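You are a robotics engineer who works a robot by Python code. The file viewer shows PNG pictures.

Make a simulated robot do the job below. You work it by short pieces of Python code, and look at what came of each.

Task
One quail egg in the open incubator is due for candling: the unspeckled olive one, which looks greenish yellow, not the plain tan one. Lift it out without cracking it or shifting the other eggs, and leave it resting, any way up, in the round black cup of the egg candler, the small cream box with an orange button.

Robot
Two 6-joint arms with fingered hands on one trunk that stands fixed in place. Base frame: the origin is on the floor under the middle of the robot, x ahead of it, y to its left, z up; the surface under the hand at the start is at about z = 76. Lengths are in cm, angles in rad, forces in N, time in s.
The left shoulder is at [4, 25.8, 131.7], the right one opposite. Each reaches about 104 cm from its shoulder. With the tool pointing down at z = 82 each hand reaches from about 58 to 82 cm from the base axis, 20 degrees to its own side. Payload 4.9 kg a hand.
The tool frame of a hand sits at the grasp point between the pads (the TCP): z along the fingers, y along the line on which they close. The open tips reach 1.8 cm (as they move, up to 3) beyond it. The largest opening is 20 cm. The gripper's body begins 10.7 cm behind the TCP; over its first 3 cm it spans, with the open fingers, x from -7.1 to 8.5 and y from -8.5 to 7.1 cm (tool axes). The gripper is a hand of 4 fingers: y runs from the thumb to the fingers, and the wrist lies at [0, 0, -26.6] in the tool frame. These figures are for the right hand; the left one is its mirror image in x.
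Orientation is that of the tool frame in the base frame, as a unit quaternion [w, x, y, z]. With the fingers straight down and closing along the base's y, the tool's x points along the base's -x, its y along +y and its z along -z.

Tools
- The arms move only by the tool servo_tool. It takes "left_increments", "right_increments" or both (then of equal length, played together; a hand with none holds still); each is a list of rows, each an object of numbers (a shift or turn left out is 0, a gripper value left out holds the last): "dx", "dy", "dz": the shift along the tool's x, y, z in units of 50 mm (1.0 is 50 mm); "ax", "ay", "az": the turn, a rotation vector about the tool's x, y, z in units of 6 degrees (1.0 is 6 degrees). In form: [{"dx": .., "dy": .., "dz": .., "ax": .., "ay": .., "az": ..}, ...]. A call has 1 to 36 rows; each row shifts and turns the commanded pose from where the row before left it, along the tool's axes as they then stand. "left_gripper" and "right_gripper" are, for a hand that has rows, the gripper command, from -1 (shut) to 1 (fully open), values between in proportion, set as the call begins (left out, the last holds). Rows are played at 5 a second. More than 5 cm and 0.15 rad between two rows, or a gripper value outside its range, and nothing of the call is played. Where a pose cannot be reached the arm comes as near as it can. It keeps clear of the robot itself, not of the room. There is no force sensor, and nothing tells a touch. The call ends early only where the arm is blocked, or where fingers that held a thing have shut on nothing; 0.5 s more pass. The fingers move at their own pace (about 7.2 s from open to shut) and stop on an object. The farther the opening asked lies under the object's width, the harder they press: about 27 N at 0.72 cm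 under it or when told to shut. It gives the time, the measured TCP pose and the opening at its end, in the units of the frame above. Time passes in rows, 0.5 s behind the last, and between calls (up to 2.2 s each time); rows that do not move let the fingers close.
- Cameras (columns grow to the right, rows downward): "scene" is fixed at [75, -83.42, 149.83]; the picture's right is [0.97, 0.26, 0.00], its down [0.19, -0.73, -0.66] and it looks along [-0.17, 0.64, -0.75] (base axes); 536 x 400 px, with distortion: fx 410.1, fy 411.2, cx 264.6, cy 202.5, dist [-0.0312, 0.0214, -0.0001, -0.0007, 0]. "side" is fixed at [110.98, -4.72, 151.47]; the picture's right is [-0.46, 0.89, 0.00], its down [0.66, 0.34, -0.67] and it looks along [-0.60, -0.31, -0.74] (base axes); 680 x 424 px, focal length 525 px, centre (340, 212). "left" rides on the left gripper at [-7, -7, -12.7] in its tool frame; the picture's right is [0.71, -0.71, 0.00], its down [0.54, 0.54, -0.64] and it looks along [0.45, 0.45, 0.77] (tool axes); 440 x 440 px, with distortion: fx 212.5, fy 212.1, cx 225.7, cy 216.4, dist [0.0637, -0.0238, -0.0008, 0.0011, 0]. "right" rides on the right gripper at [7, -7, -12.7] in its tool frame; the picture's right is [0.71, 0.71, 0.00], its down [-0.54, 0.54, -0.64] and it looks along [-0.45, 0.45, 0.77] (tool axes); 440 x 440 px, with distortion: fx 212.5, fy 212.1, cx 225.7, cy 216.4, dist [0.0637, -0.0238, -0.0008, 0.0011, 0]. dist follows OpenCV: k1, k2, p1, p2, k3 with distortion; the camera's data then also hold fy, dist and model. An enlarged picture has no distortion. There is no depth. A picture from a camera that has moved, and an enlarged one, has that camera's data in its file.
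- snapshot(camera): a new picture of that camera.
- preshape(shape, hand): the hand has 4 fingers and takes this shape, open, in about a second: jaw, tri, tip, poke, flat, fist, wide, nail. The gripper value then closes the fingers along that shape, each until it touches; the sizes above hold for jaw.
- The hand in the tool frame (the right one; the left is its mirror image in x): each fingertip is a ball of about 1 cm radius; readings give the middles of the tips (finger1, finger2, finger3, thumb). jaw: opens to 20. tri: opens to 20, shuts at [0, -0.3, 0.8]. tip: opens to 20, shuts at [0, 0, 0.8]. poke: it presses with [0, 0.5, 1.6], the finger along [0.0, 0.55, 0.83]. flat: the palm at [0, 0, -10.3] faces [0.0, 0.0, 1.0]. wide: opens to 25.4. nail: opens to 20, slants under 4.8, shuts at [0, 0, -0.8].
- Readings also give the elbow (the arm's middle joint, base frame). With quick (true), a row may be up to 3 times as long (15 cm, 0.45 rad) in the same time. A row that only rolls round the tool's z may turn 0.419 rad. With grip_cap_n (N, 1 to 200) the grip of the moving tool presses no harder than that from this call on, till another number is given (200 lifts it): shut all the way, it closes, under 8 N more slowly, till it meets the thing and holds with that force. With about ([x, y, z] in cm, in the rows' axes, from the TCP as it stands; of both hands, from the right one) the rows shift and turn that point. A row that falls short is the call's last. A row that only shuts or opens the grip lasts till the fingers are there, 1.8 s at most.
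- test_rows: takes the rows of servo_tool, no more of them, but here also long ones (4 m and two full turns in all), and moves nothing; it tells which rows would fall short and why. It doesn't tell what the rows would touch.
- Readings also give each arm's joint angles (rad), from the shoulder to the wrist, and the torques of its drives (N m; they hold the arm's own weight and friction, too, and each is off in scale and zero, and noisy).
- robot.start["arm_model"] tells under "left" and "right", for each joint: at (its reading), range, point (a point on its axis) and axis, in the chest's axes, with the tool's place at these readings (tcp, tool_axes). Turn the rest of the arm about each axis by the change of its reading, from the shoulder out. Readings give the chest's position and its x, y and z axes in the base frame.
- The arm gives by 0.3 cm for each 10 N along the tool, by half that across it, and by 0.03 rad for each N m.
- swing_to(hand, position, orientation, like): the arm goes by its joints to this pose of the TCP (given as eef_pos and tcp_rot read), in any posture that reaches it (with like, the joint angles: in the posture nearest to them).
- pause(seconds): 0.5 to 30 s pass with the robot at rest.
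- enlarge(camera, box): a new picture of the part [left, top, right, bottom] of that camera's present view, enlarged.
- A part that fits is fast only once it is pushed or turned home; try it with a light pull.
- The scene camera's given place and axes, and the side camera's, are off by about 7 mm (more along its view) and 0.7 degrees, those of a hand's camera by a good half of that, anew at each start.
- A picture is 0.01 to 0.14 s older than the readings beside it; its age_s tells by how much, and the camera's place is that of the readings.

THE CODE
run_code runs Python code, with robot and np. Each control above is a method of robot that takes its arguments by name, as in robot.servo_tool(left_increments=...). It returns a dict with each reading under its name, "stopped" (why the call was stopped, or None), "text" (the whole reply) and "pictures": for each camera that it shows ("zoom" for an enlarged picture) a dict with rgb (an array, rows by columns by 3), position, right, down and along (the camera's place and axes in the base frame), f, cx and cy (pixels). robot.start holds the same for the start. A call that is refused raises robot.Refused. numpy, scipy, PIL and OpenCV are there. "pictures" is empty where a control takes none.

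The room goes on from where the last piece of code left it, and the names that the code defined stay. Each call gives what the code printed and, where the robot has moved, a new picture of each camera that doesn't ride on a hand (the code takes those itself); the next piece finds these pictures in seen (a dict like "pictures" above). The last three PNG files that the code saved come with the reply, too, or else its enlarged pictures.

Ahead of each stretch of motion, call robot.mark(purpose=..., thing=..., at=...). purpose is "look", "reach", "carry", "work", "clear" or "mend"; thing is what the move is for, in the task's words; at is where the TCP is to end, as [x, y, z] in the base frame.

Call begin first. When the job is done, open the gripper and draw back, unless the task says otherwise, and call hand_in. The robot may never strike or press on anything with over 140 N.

Request:
begin()

```text
The code runs in /workdir/runs/start0.
time: 0.0
left_eef_pos: [73.72, -1.38, 104.84]
left_tcp_rot: [0.0, 0.229, 0.973, 0.001]
left_finger_gap: 19.97
left_shape: jaw
left_fingertips: [[-11.0, -0.01, 0.83], [-0.03, 10.97, 0.79], [10.95, -0.04, 0.84], [0.07, -10.98, 0.73]]
left_joint angles: [1.185, -0.398, 0.0, 0.686, 0.778, -2.431, 2.363]
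left_joint torques: [30.42, -4.92, -0.54, 12.27, -0.15, -0.37, 0.02]
left_elbow: [36.77, 11.1, 121.93]
right_eef_pos: [48.74, -55.19, 104.92]
right_tcp_rot: [0.0, 0.229, 0.973, 0.0]
right_finger_gap: 19.98
right_shape: jaw
right_fingertips: [[10.92, 0.0, 0.8], [0.0, 10.88, 0.76], [-10.89, 0.07, 0.82], [-0.02, -10.98, 0.85]]
right_joint angles: [-0.288, 1.972, 0.0, 1.784, -1.646, 1.429, 1.833]
right_joint torques: [17.83, 20.83, 0.9, -3.44, -0.2, 0.06, -0.05]
right_elbow: [11.67, -60.13, 144.7]
chest position: [0.05, 0.03, 131.68]
chest axes: [[1.0, 0.0, 0.0], [0.0, 1.0, 0.0], [0.0, 0.0, 1.0]]
at 0 s; pictures: scene, side
```

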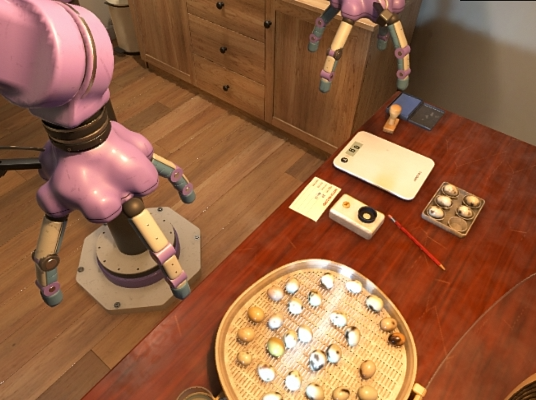

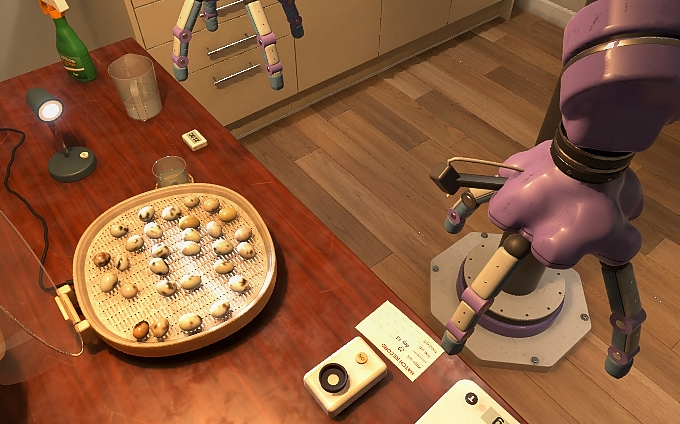

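```python
from PIL import Image
import json
def save(p,name,scale=1):
    im=Image.fromarray(p['rgb'])
    if scale!=1: im=im.resize((int(im.width*scale),int(im.height*scale)),Image.LANCZOS)
    im.save(name)
print(robot.start.keys())
print(robot.start['arm_model'])
for k,p in robot.start['pictures'].items():
    print(k,{a:b for a,b in p.items() if a!='rgb'})
z1=robot.enlarge(camera='scene',box=[205,245,425,400])['pictures']['zoom']
z2=robot.enlarge(camera='side',box=[65,175,285,360])['pictures']['zoom']
for z in (z1,z2): print({a:b for a,b in z.items() if a!='rgb'},z['rgb'].shape)
save(z1,'a.png');save(z2,'b.png')
```

```text
dict_keys(['stopped', 'text', 'time', 'left_eef_pos', 'left_tcp_rot', 'left_finger_gap', 'left_shape', 'left_fingertips', 'left_joint angles', 'left_joint torques', 'left_elbow', 'right_eef_pos', 'right_tcp_rot', 'right_finger_gap', 'right_shape', 'right_fingertips', 'right_joint angles', 'right_joint torques', 'right_elbow', 'chest position', 'chest axes', 'pictures', 'arm_model'])
{'left': {'at': [1.18525, -0.39794, 0.0, 0.68609, 0.77877, -2.43177, 2.36387], 'range': [[-1.15192, 2.96706], [-0.40143, 2.56563], [0.0, 0.0], [0.03491, 2.51327], [-2.86234, 2.86234], [-2.86234, 2.86234], [-3.00197, 3.00197]], 'point': [[4.0, 18.16, 0.0], [4.0, 25.81, 0.0], [13.56, 21.47, -3.88], [37.11, 11.35, -9.9], [49.37, 6.73, -8.91], [73.7, -1.38, -0.29], [73.7, -1.38, -5.79]], 'axis': [[0.0, -1.0, 0.0], [0.3761, 0.0, 0.9266], [0.0, 0.0, 0.0], [-0.359, -0.9219, 0.1457], [-0.8992, 0.2998, -0.3187], [-0.8232, -0.269, 0.5], [-0.0002, 0.0, 1.0]], 'slides': [False, False, False, False, False, False, False], 'tcp': [73.7, -1.38, -26.86], 'tool_axes': [[-0.8952, 0.4456, -0.0001], [0.4456, 0.8952, 0.0001], [0.0002, 0.0, -1.0]]}, 'right': {'at': [-0.28798, 1.97187, 0.0,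 1.7832, -1.64619, 1.42855, 1.83294], 'range': [[-1.15192, 2.96706], [-0.40143, 2.56563], [0.0, 0.0], [0.03491, 2.51327], [-2.86234, 2.86234], [-2.86234, 2.86234], [-3.00197, 3.00197]], 'point': [[4.0, -18.17, 0.0], [4.0, -25.81, 0.0], [5.24, -36.12, 4.19], [11.28, -60.17, 13.04], [23.93, -60.65, 9.5], [48.66, -55.4, -0.14], [48.65, -55.4, -5.64]], 'axis': [[0.0, -1.0, 0.0], [-0.9588, 0.0, 0.284], [0.0, 0.0, 0.0], [0.2614, 0.3904, 0.8828], [0.9139, 0.194, -0.3565], [0.172, 0.8487, -0.5001], [-0.0001, 0.0001, -1.0]], 'slides': [False, False, False, False, False, False, False], 'tcp': [48.65, -55.39, -26.71], 'tool_axes': [[-0.8951, 0.4459, 0.0001], [0.4459, 0.8951, 0.0001], [-0.0001, 0.0001, -1.0]]}}
scene {'position': array([ 75.  , -83.42, 149.83]), 'right': array([0.9659, 0.2587, 0.    ]), 'down': array([ 0.1949, -0.7278, -0.6575]), 'along': array([-0.1701,  0.6351, -0.7534]), 'f': 410.1, 'cx': 264.6, 'cy': 202.5, 'fy': 411.2, 'dist': array([-0.0312,  0.0214, -0.0001, -0.0007,  0.    ]), 'model': 'radial', 'age_s': 0.087}
right {'position': array([ 39.11, -58.56, 117.89]), 'right': array([-3.187e-01,  9.478e-01,  9.000e-04]), 'down': array([0.726 , 0.2435, 0.6432]), 'along': array([ 0.6094,  0.2056, -0.7657]), 'f': 212.5, 'cx': 225.7, 'cy': 216.4, 'fy': 212.1, 'dist': array([ 0.0637, -0.0238, -0.0008,  0.0011,  0.    ]), 'model': 'radial', 'age_s': 0.085}
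left {'position': array([ 76.82, -10.86, 117.45]), 'right': array([-0.9479, -0.3184, -0.    ]), 'down': array([-0.2438,  0.7258,  0.6433]), 'along': array([-0.2049,  0.6099, -0.7655]), 'f': 212.5, 'cx': 225.7, 'cy': 216.4, 'fy': 212.1, 'dist': array([ 0.0637, -0.0238, -0.0008,  0.0011,  0.    ]), 'model': 'radial', 'age_s': 0.1}
side {'position': array([110.98,  -4.72, 151.47]), 'right': array([-0.4576,  0.8892,  0.    ]), 'down': array([ 0.6597,  0.3395, -0.6705]), 'along': array([-0.5962, -0.3068, -0.7419]), 'f': 525.1, 'cx': 340.0, 'cy': 212.0, 'age_s': 0.095}
{'position': array([ 75.  , -83.42, 149.83]), 'right': array([0.9659, 0.2587, 0.    ]), 'down': array([ 0.1949, -0.7278, -0.6575]), 'along': array([-0.1701,  0.6351, -0.7534]), 'f': 990.2, 'cx': 144.6, 'cy': -93.7, 'age_s': 0.087} (396, 536, 3)
{'position': array([110.98,  -4.72, 151.47]), 'right': array([-0.4576,  0.8892,  0.    ]), 'down': array([ 0.6597,  0.3395, -0.6705]), 'along': array([-0.5962, -0.3068, -0.7419]), 'f': 1203.5, 'cx': 718.2, 'cy': 84.8, 'age_s': 0.095} (424, 680, 3)
at 0 s; pictures: a.png, b.png
```

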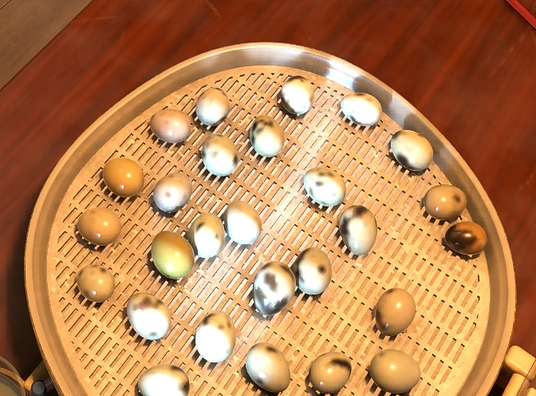

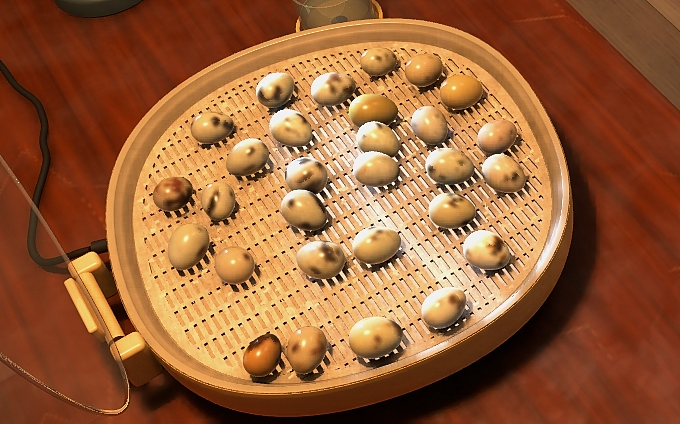

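```python
z3=robot.enlarge(camera='scene',box=[230,310,320,377])['pictures']['zoom']
z4=robot.enlarge(camera='side',box=[135,190,248,260])['pictures']['zoom']
save(z3,'a.png',2);save(z4,'b.png',1.6)
pr=robot.snapshot(camera='right')['pictures']['right']; pl=robot.snapshot(camera='left')['pictures']['left']
Image.fromarray(np.hstack([pl['rgb'],pr['rgb']])).resize((1320,660),Image.LANCZOS).save('c.png')
```

```text
at 0 s; pictures: a.png, b.png, c.png
```

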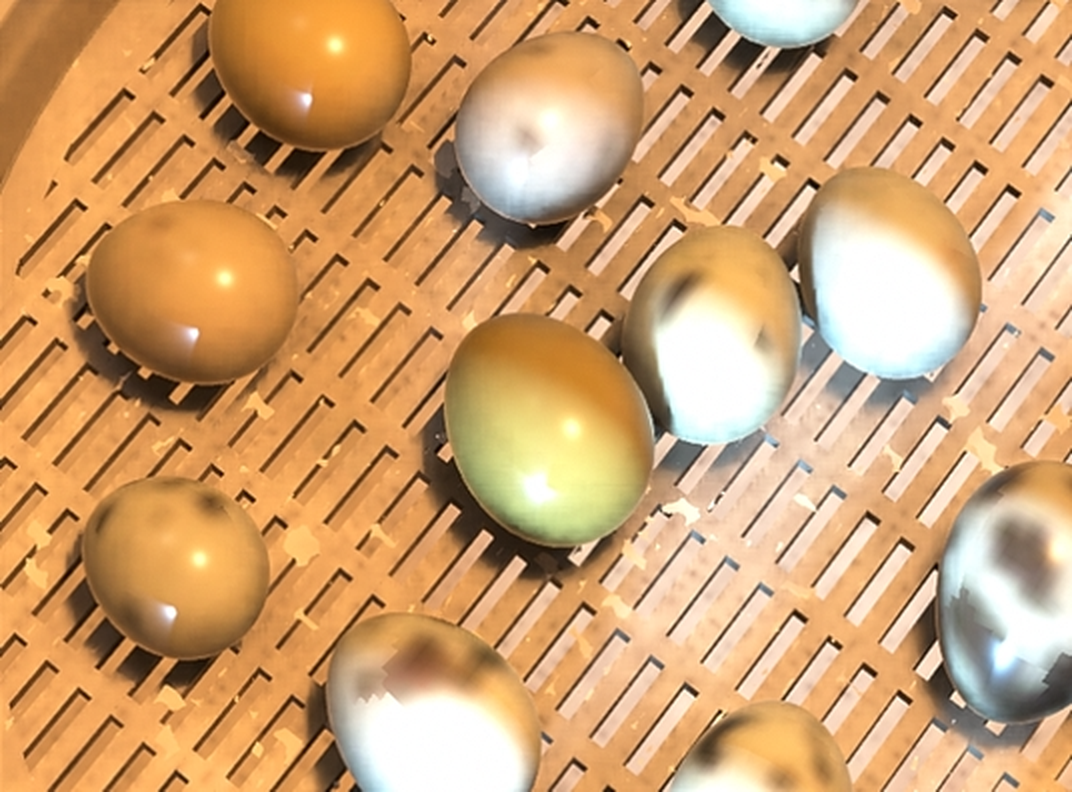

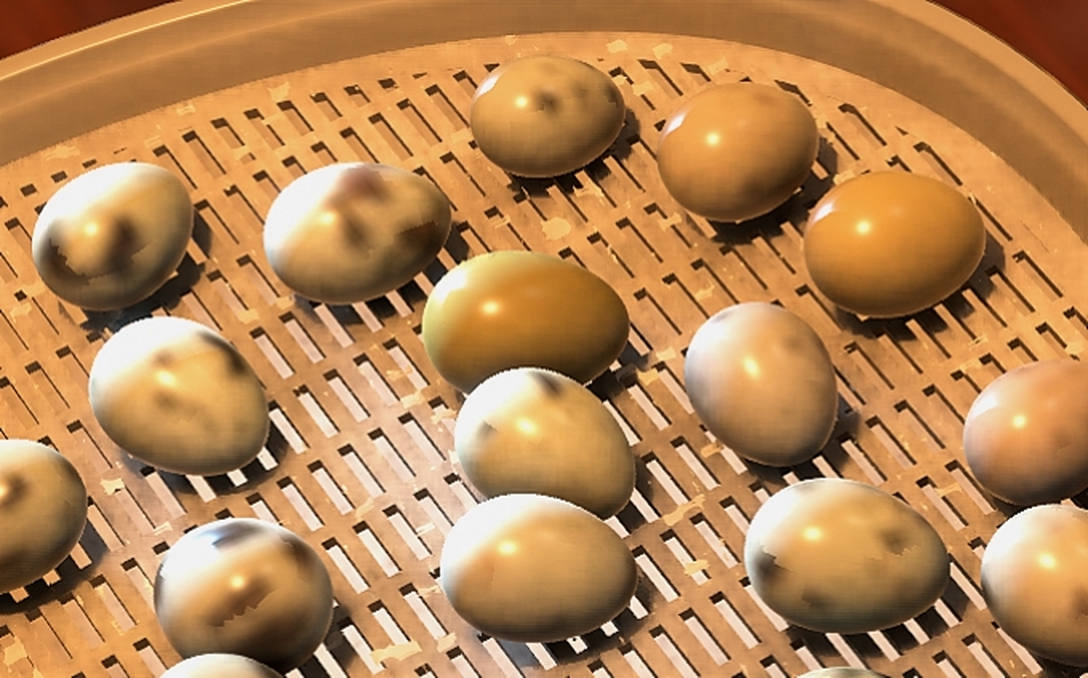

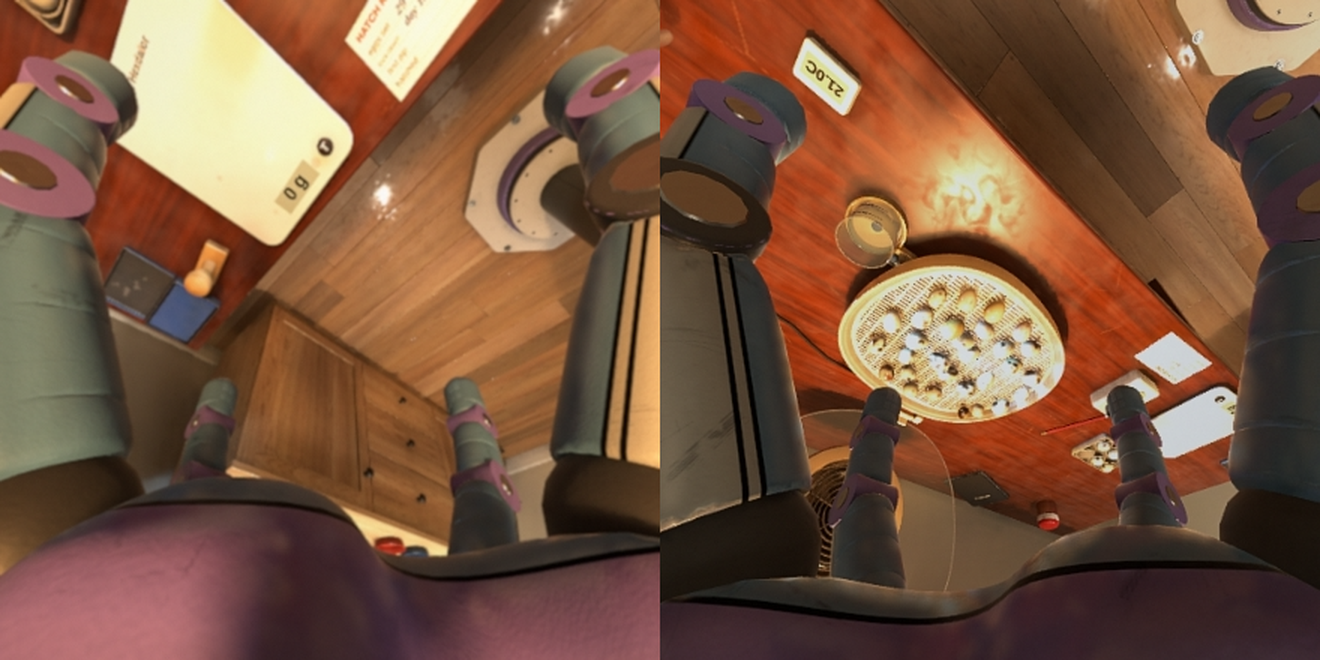

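```python
z5=robot.enlarge(camera='scene',box=[315,185,405,252])['pictures']['zoom']
z6=robot.enlarge(camera='side',box=[280,330,420,418])['pictures']['zoom']
z7=robot.enlarge(camera='right',box=[115,150,280,300])['pictures']['zoom']
save(z5,'a.png',2);save(z6,'b.png',1.6);save(z7,'c.png',2.4)
for z in (z3,z4,z5,z6,z7): print({a:b for a,b in z.items() if a in('f','cx','cy','fy')},z['rgb'].shape)
def ray(p,u,v):
    d=p['along']+p['right']*(u-p['cx'])/p['f']+p['down']*(v-p['cy'])/p.get('fy',p['f'])
    return np.array(p['position'],float),d/np.linalg.norm(d)
def tri(rays):
    A=np.zeros((3,3));b=np.zeros(3)
    for o,d in rays:
        M=np.eye(3)-np.outer(d,d);A+=M;b+=M@o
    X=np.linalg.solve(A,b)
    return X,[round(float(np.linalg.norm(np.cross(X-o,d))),2) for o,d in rays]
def atz(r,z):
    o,d=r;return o+d*(z-o[2])/d[2]
def proj(p,X):
    d=np.array(X)-p['position'];z=d@p['along']
    return np.array([p['cx']+p['f']*(d@p['right'])/z,p['cy']+p.get('fy',p['f'])*(d@p['down'])/z]).T
print(tri([ray(z3,549/2,430/2),ray(z4,526/1.6,325/1.6)]))
print(tri([ray(z3,711/2,334/2),ray(z4,545/1.6,445/1.6)]))
```

```text
{'f': 2400.9, 'cx': 206.2, 'cy': -629.4} (396, 536, 3)
{'f': 3160.1, 'cx': 1233.6, 'cy': 133.8} (424, 680, 3)
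{'f': 2418.6, 'cx': -296.9, 'cy': 103.3} (396, 536, 3)
{'f': 2530.2, 'cx': 291.8, 'cy': -568.5} (424, 680, 3)
{'f': 572.7, 'cx': 294.3, 'cy': 196.9} (440, 440, 3)
(array([ 69.49238419, -56.2814009 ,  81.17275651]), [0.38, 0.38])
(array([ 71.49812489, -54.25308501,  81.06174205]), [0.32, 0.32])
at 0 s; pictures: a.png, b.png, c.png
```

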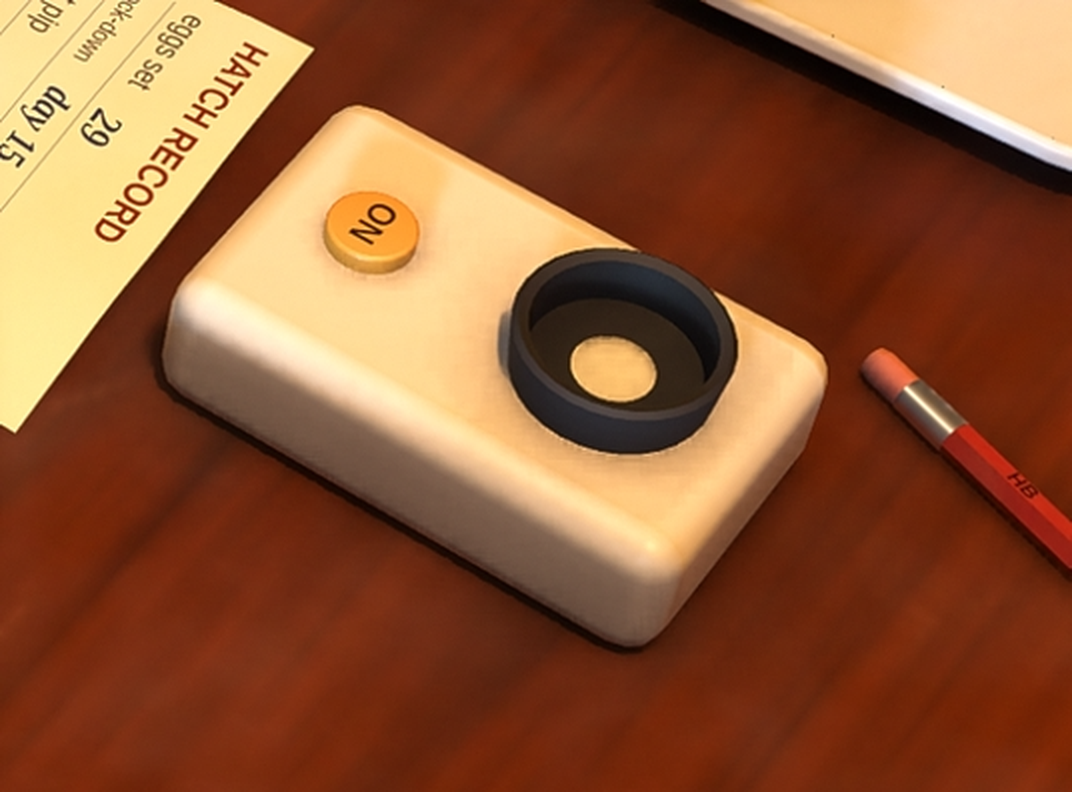

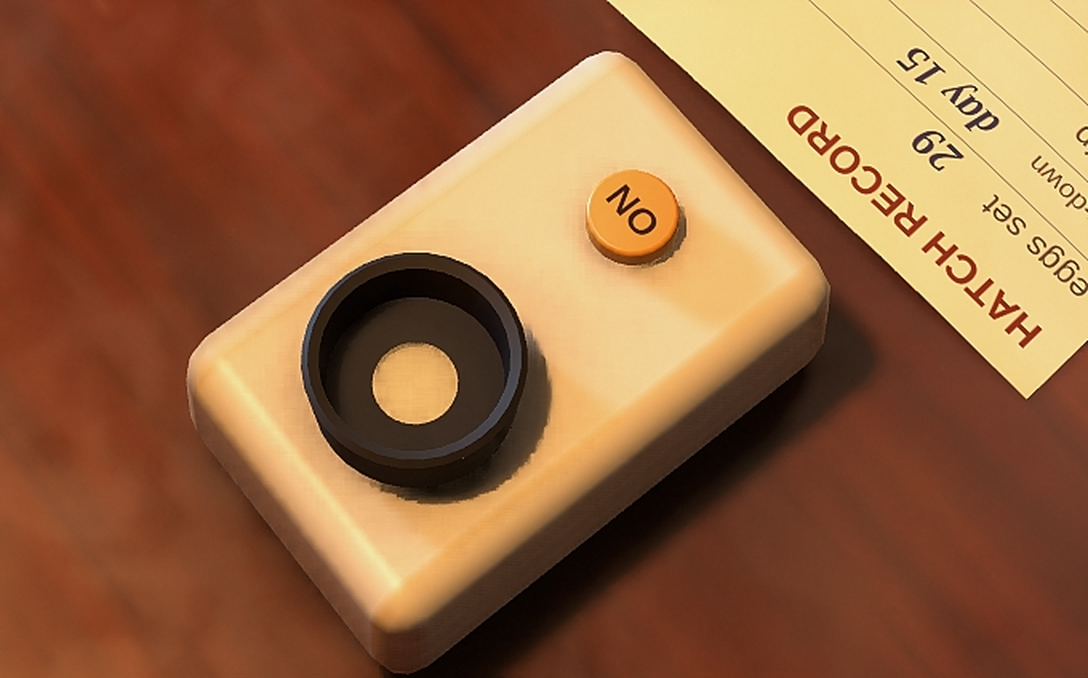

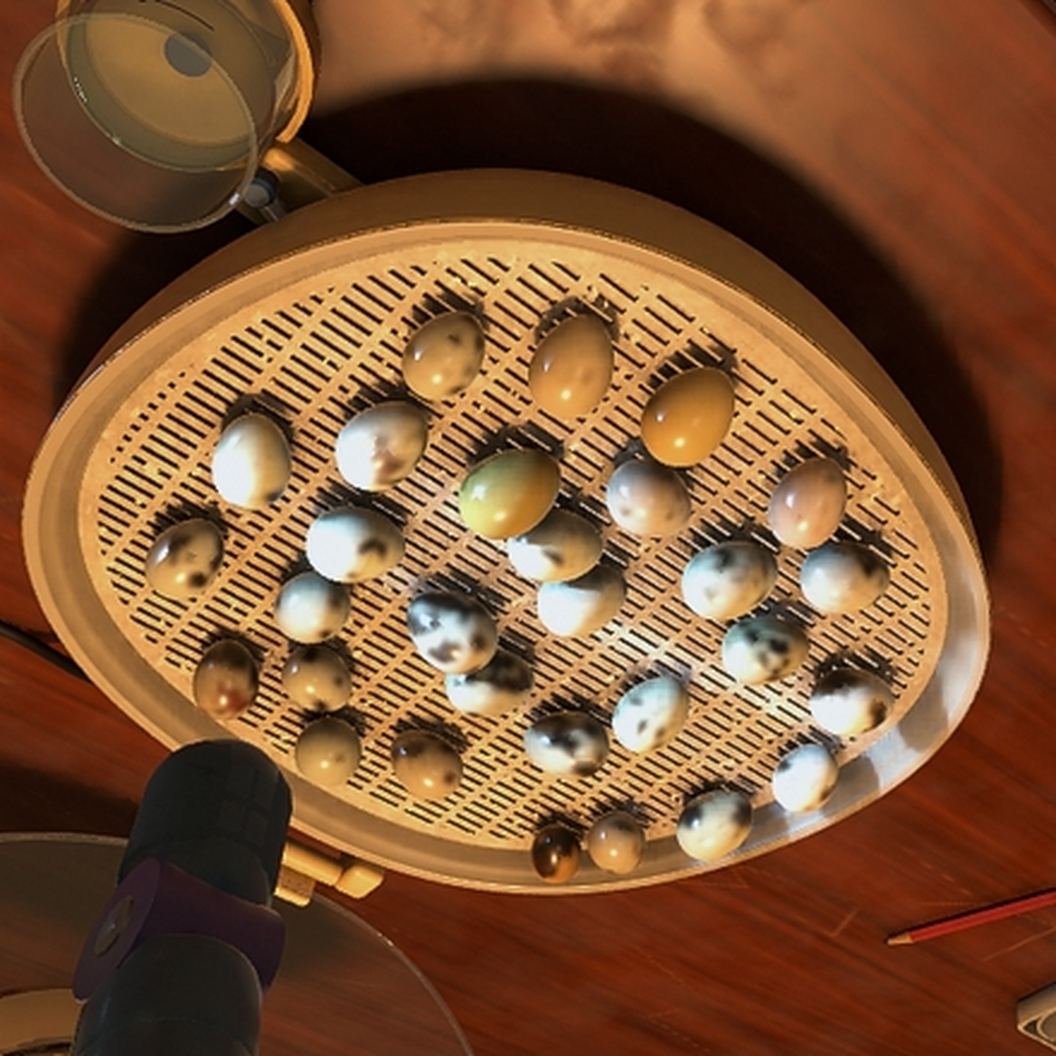

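```python
from scipy.spatial.transform import Rotation as Rot
from PIL import ImageDraw
import cv2
def Rq(q): return Rot.from_quat([q[1],q[2],q[3],q[0]]).as_matrix()
def tipsW(r,h): return np.array(r[h+'_eef_pos'])+np.array(r[h+'_fingertips'])@Rq(r[h+'_tcp_rot']).T
S=robot.start
tz={}
for cam in ('scene','side'):
    p=S['pictures'][cam];H,W=p['rgb'].shape[:2]
    tiles=[]
    for h in('left','right'):
        for i,X in enumerate(tipsW(S,h)):
            u,v=proj(p,X)
            if not(0<u<W and 0<v<H): continue
            w=W/6;hh=H/6
            l=min(max(u-w/2,0),W-w);t=min(max(v-hh/2,0),H-hh)
            z=robot.enlarge(camera=cam,box=[int(l),int(t),int(l+w),int(t+hh)])['pictures']['zoom']
            uu,vv=proj(z,X);rad=z['f']/((X-z['position'])@z['along'])
            im=Image.fromarray(z['rgb']).crop((int(uu)-100,int(vv)-100,int(uu)+100,int(vv)+100)).resize((400,400),Image.LANCZOS)
            d=ImageDraw.Draw(im);cu,cv_=(uu-int(uu)+100)*2,(vv-int(vv)+100)*2
            d.ellipse([cu-2*rad,cv_-2*rad,cu+2*rad,cv_+2*rad],outline='lime');d.text((5,5),f'{cam} {h} {i}',fill='white')
            tz[(cam,h,i)]=(z,X,int(uu)-100,int(vv)-100,rad)
            tiles.append(np.array(im))
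    while len(tiles)%4: tiles.append(np.zeros((400,400,3),np.uint8))
    Image.fromarray(np.vstack([np.hstack(tiles[i:i+4]) for i in range(0,len(tiles),4)])).save(cam+'_t.png')
```

```text
at 0 s; pictures: scene_t.png, side_t.png
```

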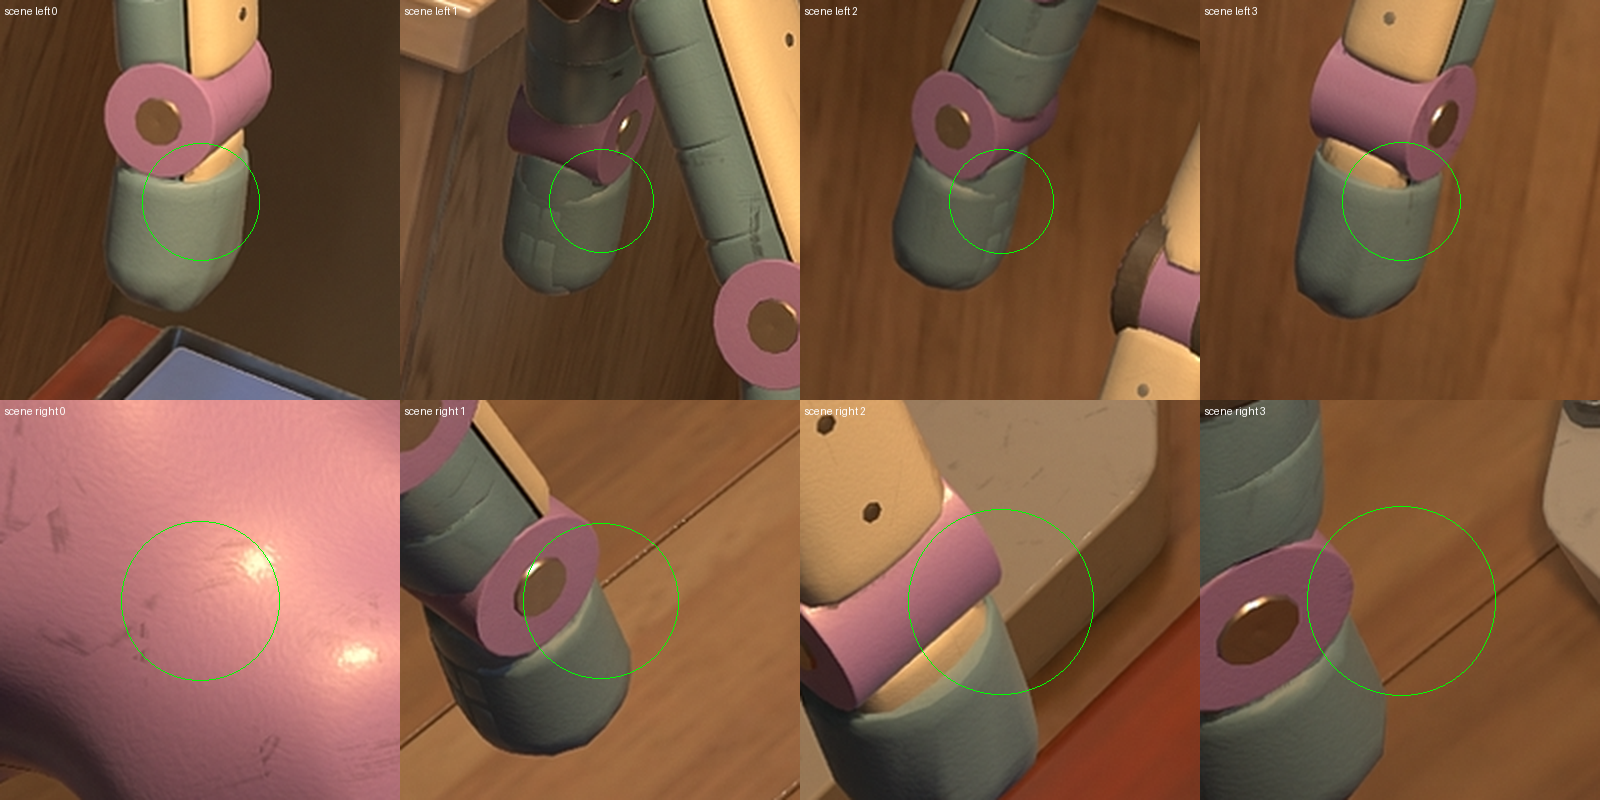

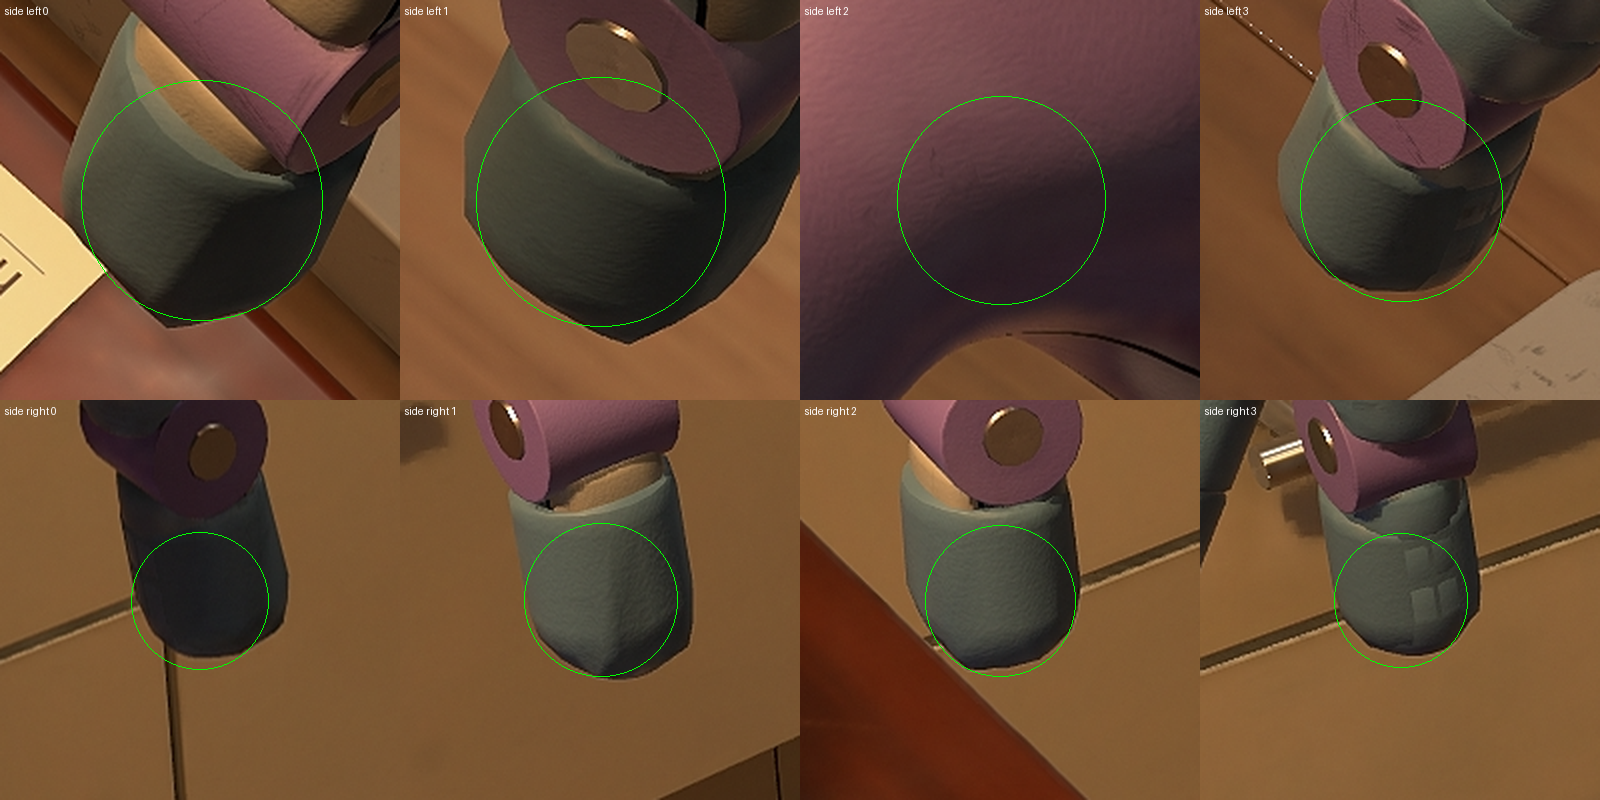

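```python
from scipy.optimize import least_squares
obs=[] # (point, cam, pic, u, v, sigma_px)
def add(n,cam,z,u,v,s,sig=2.): obs.append((n,cam,z,(u+.5)/s-.5,(v+.5)/s-.5,sig))
for n,(u,v) in dict(O=(549.5,430),N1=(711.5,334.5),N2=(890,273),P=(550,128),T2=(193,291.5),T3=(176.5,568)).items(): add(n,'scene',z3,u,v,2,1.5)
for n,(u,v) in dict(O=(526,325),N1=(545.5,445.5),N2=(539.5,567.5),P=(761.5,384),T=(895,243.5),T2=(738,151.5),T3=(548.5,116.5),W1=(358,233),W2=(178.5,396),W3=(113,236.5)).items(): add(n,'side',z4,u,v,1.6,1.5)
for n,(u,v) in dict(O=(509,493),N1=(555,546),N2=(582,600),P=(648,497),T=(687,416),T2=(571,365),T3=(443,356),W1=(381,445),W2=(355,544),W3=(251,461),B=(556,853),E1=(851,702),E2=(714,823),E3=(426,764),E4=(452,631),E5=(729,579)).items(): add(n,'right',z7,u,v,2.4,.8)
for n,(u,v) in dict(T=(123,177),W1=(148,316),W2=(215,337),B=(465,238),E1=(296,96),E2=(411,150),E3=(395,311),E4=(274,288),E5=(219,156)).items(): add(n,'scene',z1,u,v,1,1.)
for n,(u,v) in dict(B=(262,354),E1=(487,249),E2=(375,337),E3=(234,265),E4=(306,176),E5=(449,166)).items(): add(n,'side',z2,u,v,1,1.)
for n,(u,v) in dict(lens=(613,368),btn=(372,225),rim=(624,330),pc=(314,47)).items(): add(n,'scene',z5,u,v,2,1.)
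for n,(u,v) in dict(lens=(415,383),btn=(632,212),rim=(414,357),pc=(1028,398)).items(): add(n,'side',z6,u,v,1.6,1.)
pins={('scene','left',0):(158,122),('scene','left',1):(229,127),('scene','left',2):(152,126),('scene','left',3):(243,124),('scene','right',1):(141,187),('scene','right',3):(58,230),
('side','left',1):(217,65),('side','left',3):(190,81),('side','right',0):(212,51),('side','right',1):(108,30),('side','right',2):(213,37),('side','right',3):(122,46)}
def corr(z,c):
    # c: translation and rotation in camera axes
    A=np.array([z['right'],z['down'],z['along']]).T
    B=A@Rot.from_rotvec(c[3:]).as_matrix()
    q=dict(z);q['position']=z['position']+A@c[:3];q['right'],q['down'],q['along']=B.T
    return q
cams=['scene','side','right']
def BA(obs,extra=None):
    names=sorted({o[0] for o in obs})
    X0=[tri([ray(o[2],o[3],o[4]) for o in obs if o[0]==n])[0] for n in names]
    def res(x):
        C={c:x[6*i:6*i+6] for i,c in enumerate(cams)};h,w,r=x[18:21];P=dict(zip(names,x[21:].reshape(-1,3)))
        out=[]
        for c in cams:
            k=.55 if c=='right' else 1
            out+=list(C[c][:3]/(np.array([.45,.45,.8])*k))+list(C[c][3:]/(0.008*k))
        out+=[(h-2.4)/.3,(w-1.2)/.3,r/.2]
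        for n,c,z,u,v,s in obs: out+=list((proj(corr(z,C[c]),P[n])-[u,v])/s)
        for (c,hd,i),(u,v) in pins.items():
            z,X,u0,v0,rad=tz[(c,hd,i)];R=Rq(S[hd+'_tcp_rot'])
            t=np.array(S[hd+'_fingertips'][i]);t[2]=0;t=np.round(t/np.linalg.norm(t));X=np.array(S[hd+'_eef_pos'])+R@(t*10.98+[0,0,.8])
            l=R@np.cross([0,0,1],t);l*=np.sign(l@(z['position']-X))
            Y=X-R[:,2]*h+l*w+R@t*r
            out+=list((proj(corr(z,C[c]),Y)-[u0+u/2,v0+v/2])/(0.12*rad))
        if extra: out+=list(extra(C,P))
        return np.array(out)
    s=least_squares(res,np.r_[np.zeros(18),2.4,1.2,0,np.ravel(X0)],loss='soft_l1')
    x=s.x
    return {c:x[6*i:6*i+6] for i,c in enumerate(cams)},dict(zip(names,x[21:].reshape(-1,3))),s
C,P,s=BA(obs)
np.set_printoptions(precision=3,suppress=True,linewidth=150)
print(C,s.x[18:21]);print(s.fun.round(1))
for n in P: print(n,P[n].round(2),(P[n]-P['O']).round(2))
```

```text
{'scene': array([ 0.029, -0.778,  1.223,  0.004,  0.01 ,  0.002]), 'side': array([ 0.205,  0.115, -0.037, -0.001, -0.003, -0.001]), 'right': array([-0.032, -0.071,  1.289,  0.002, -0.005,  0.007])} [ 2.665  1.001 -0.35 ]
[ 0.1 -1.7  1.5  0.5  1.2  0.3  0.5  0.3 -0.  -0.1 -0.4 -0.1 -0.1 -0.3  2.9  0.5 -1.1  1.5  0.9 -0.7 -1.8 -0.9 -0.5  0.1 -0.2 -1.  -0.8  0.   0.7
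 -0.   1.2  0.   0.1 -0.9  0.6  0.1  0.1 -1.   0.6  0.5 -0.1 -0.2 -0.   0.9 -0.2 -0.3 -0.1 -0.4 -0.3  0.4 -0.1  0.1  0.1  0.1  0.1 -0.6 -0.1 -0.1
 -0.1  0.2  0.7  0.5  0.   0.2  1.   0.6 -0.1  0.5 -0.6 -0.9 -0.3 -0.2  0.1 -0.4 -0.1 -0.1 -0.6  0.1  0.2  0.4  0.1  0.   0.  -0.8 -0.2 -0.1  0.2
  0.5 -0.1  0.9 -0.2  0.6  0.  -0.  -1.5 -0.1  0.2  0.2  0.4 -0.4 -0.2 -0.1 -0.9  0.6 -0.2 -0.7  0.1  0.1  0.   0.1 -0.2 -0.4  0.3  0.   0.2  0.
  0.   0.3  0.2  0.2  0.2 -0.1 -0.1  0.  -0.   0.2 -0.2  0.2 -0.1 -0.1  0.1  0.1 -0.2 -0.1  0.3 -0.1  0.1  0.  -0.1  0.2 -0.   0.2  0.3 -0.2  0.1
 -0.2  0.   0.6 -0.   0.2 -0.1 -0.3 -0.2  0.5 -0.1]
B [ 89.74 -48.82  82.  ] [19.64  6.46 -0.34]
E1 [ 76.45 -40.54  82.17] [ 6.35 14.75 -0.17]
E2 [ 85.47 -43.05  82.14] [15.36 12.24 -0.2 ]
E3 [ 85.39 -55.2   82.07] [15.28  0.09 -0.27]
E4 [ 77.26 -55.77  82.27] [ 7.16 -0.49 -0.07]
E5 [ 71.71 -47.11  82.22] [ 1.61  8.18 -0.12]
N1 [ 72.08 -53.28  82.21] [ 1.97  2.01 -0.13]
N2 [ 74.35 -51.69  82.18] [ 4.25  3.6  -0.16]
O [ 70.1  -55.28  82.34] [0. 0. 0.]
P [ 69.09 -50.79  82.11] [-1.02  4.5  -0.23]
T [ 65.3  -50.6   82.21] [-4.81  4.69 -0.13]
T2 [ 64.66 -54.58  82.13] [-5.45  0.7  -0.22]
T3 [ 65.53 -58.41  82.03] [-4.57 -3.12 -0.31]
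W1 [ 69.54 -59.64  82.09] [-0.57 -4.36 -0.25]
W2 [ 74.14 -59.85  82.18] [ 4.04 -4.57 -0.17]
W3 [ 71.65 -63.62  82.04] [ 1.54 -8.33 -0.31]
btn [ 77.71 -18.31  79.68] [ 7.6  36.97 -2.66]
lens [ 82.53 -20.46  79.4 ] [12.42 34.82 -2.94]
pc [ 76.07 -10.48  76.18] [ 5.97 44.8  -6.16]
rim [ 82.53 -20.47  80.51] [12.42 34.82 -1.83]
at 0 s; pictures: none, as the robot has not moved
```

```python
zr=robot.enlarge(camera='right',box=[0,0,440,440])['pictures']['zoom']
print({a:b for a,b in zr.items() if a in('f','cx','cy')})
tiles=[];rz={}
p=S['pictures']['right']
for i,X in enumerate(tipsW(S,'right')):
    u,v=proj(p,X);w=130 if i in(0,3) else 80
    l=min(max(u-w/2,0),440-w);t=min(max(v-w/2,0),440-w)
    z=robot.enlarge(camera='right',box=[int(l),int(t),int(l)+w,int(t)+w])['pictures']['zoom'];rz[i]=z
    im=Image.fromarray(z['rgb']);d=ImageDraw.Draw(im)
    for zz,col in((z,'lime'),(corr(z,C['right']),'red')):
        dd=X-zz['position'];L=np.linalg.norm(dd);dd/=L;a=np.cross(dd,[0,0,1]);a/=np.linalg.norm(a);b=np.cross(dd,a)
        d.line([tuple(proj(zz,X+a*np.cos(t)+b*np.sin(t))) for t in np.linspace(0,6.3,40)],fill=col)
    tiles.append(np.array(im))
Image.fromarray(np.vstack([np.hstack(tiles[:2]),np.hstack(tiles[2:])])).save('a.png')
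def top(z,c,half,zz,n=700):
    g=np.linspace(-half,half,n);xx,yy=np.meshgrid(c[0]+g,c[1]-g)
    uv=proj(z,np.c_[xx.ravel(),yy.ravel(),np.full(n*n,zz)]).astype(np.float32)
    return cv2.remap(z['rgb'],uv[:,0].reshape(n,n),uv[:,1].reshape(n,n),cv2.INTER_CUBIC)
z8=robot.enlarge(camera='right',box=[158,180,232,254])['pictures']['zoom'];save(z8,'b.png',2.4)
Image.fromarray(np.hstack([top(corr(z3,C['scene']),P['O'],7,82.3),top(corr(z4,C['side']),P['O'],7,82.3)])).save('c.png')
```

```text
{'f': 217.7, 'cx': 227.2, 'cy': 215.2}
at 0 s; pictures: a.png, b.png, c.png
```

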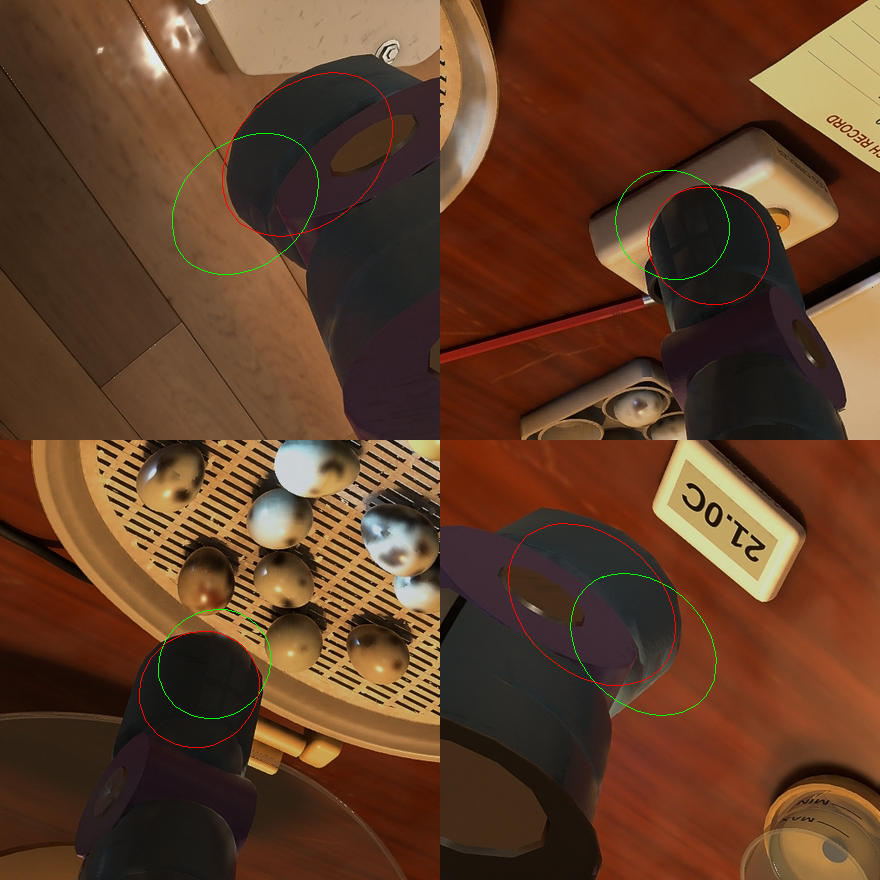

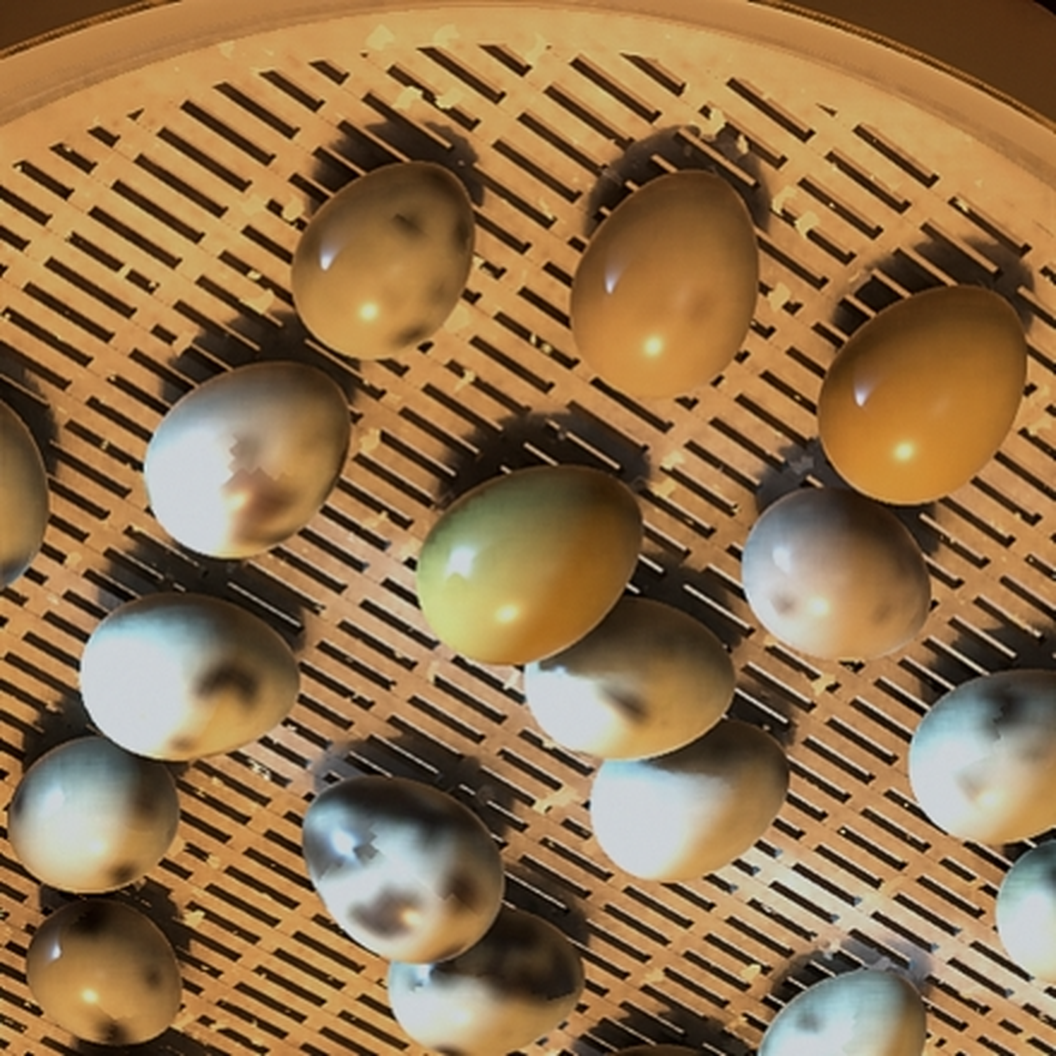

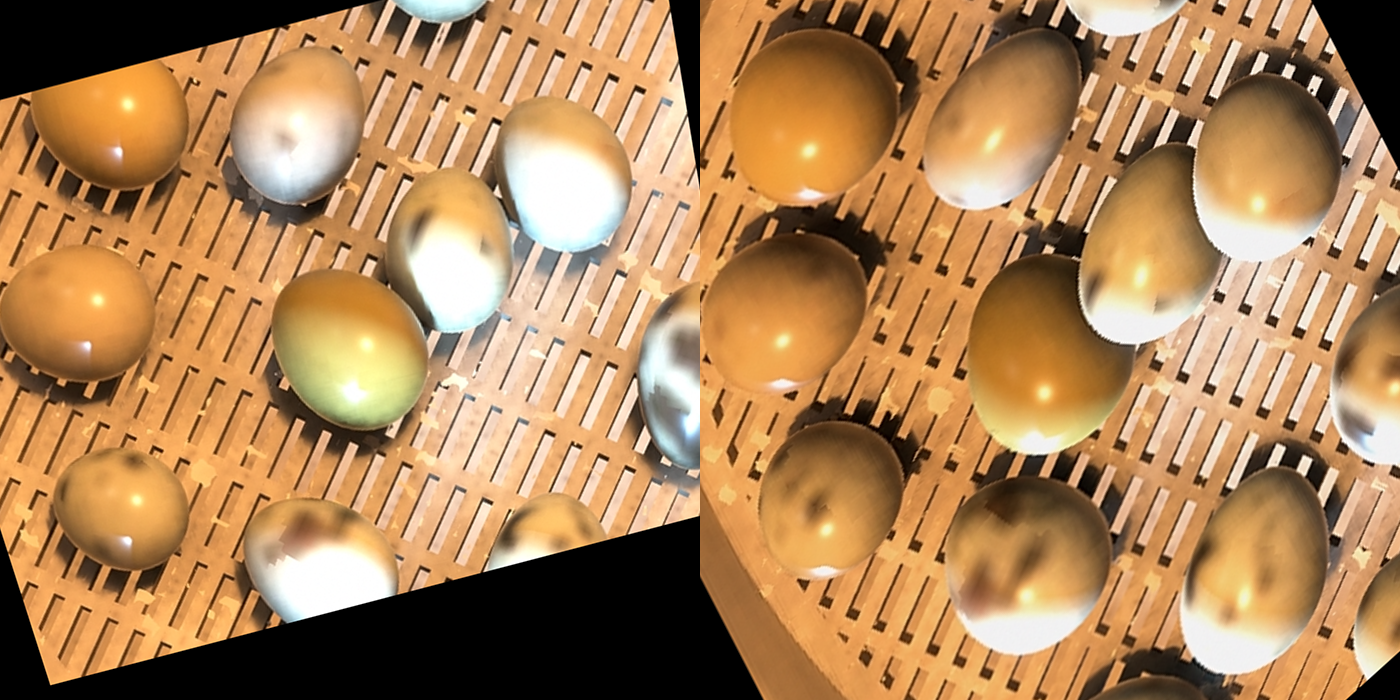

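```python
from scipy.spatial import ConvexHull
from scipy.ndimage import map_coordinates, gaussian_filter
th,ph=np.meshgrid(np.linspace(0,np.pi,41),np.linspace(0,2*np.pi,48,endpoint=False))
def eggpts(e):
    c=e[:3];yaw,pit,a,b,k=e[3:]
    s=np.cos(th).ravel();r=b*np.sin(th).ravel()*(1-k*s)
    L=np.c_[a*s,r*np.cos(ph).ravel(),r*np.sin(ph).ravel()]
    return c+L@Rot.from_euler('ZY',[yaw,pit]).as_matrix().T
def sd(z,e,uv):
    E=ConvexHull(proj(z,eggpts(e))).equations
    return (uv@E[:,:2].T+E[:,2]).max(1)
V=[(corr(z3,C['scene']),2),(corr(z4,C['side']),1.6),(corr(z8,C['right']),2.4)]
out={'O':[[(520,313),(480,323),(455,355),(444,405),(452,455),(480,505),(520,537),(560,547),(605,537),(640,500),(655,445),(645,395),(615,350),(570,322)],
[(422,325),(432,288),(465,260),(515,250),(570,260),(610,283),(630,322),(620,355),(592,381),(458,390),(432,362)],
[(417,580),(430,530),(470,490),(520,470),(575,464),(620,480),(642,525),(633,575),(600,622),(550,655),(500,665),(455,652),(425,618)]],
'N1':[[(725,226),(680,238),(640,280),(622,340),(660,428),(710,443),(760,425),(792,375),(801,320),(790,270),(762,237)],
[(455,435),(472,390),(525,368),(580,383),(620,425),(636,475),(625,507),(480,492)],
[(525,680),(545,730),(615,760),(690,742),(728,708),(735,675),(715,630),(670,604)]],
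'P':[[(570,31),(520,43),(475,80),(456,135),(475,195),(535,225),(595,205),(633,155),(644,100),(622,48)],
[(750,302),(705,322),(685,375),(700,425),(740,457),(785,466),(825,445),(838,400),(825,350),(790,312)],
[(742,570),(765,512),(825,487),(885,510),(920,555),(931,600),(905,645),(845,661),(785,645),(752,610)]],
'W1':[[(405,613),(355,628),(327,685),(340,750),(460,625),(515,670),(541,740)],
[(264,240),(290,188),(360,162),(420,175),(452,222),(430,268),(390,295),(340,304),(285,285)],
[(145,470),(170,408),(225,372),(285,361),(335,382),(352,432),(330,500),(285,545),(225,558),(165,530)]]}
EG={}
for n,o in out.items():
    best=None
    for y0 in (1.2,2.3):
        f=lambda e:np.r_[np.concatenate([sd(z,e,(np.array(q)+.5)/s_-.5)/z['f']*np.linalg.norm(e[:3]-z['position']) for (z,s_),q in zip(V,o)])/.03,(e[7]-.1)/.05,e[4]/.2]
        s=least_squares(f,np.r_[P[n],y0,0,1.7,1.3,.1],diff_step=None)
        if best is None or s.cost<best.cost: best=s
    EG[n]=best.x;print(n,best.x,np.degrees(best.x[3:5]),best.cost)
```

```text
O [ 70.065 -55.235  82.332   2.357   0.323   1.813   1.388   0.103] [135.074  18.535] 9.247096343599392
N1 [ 72.102 -53.209  82.145   1.526   0.332   1.698   1.274   0.075] [87.46 19.02] 7.528953275640258
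P [ 69.135 -50.697  82.137   1.085   0.214   1.607   1.264   0.111] [62.192 12.249] 7.718002065437652
W1 [ 69.523 -59.582  82.135   2.574   0.19    1.682   1.288   0.087] [147.499  10.886] 3.281324705517864
at 0 s; pictures: none, as the robot has not moved
```

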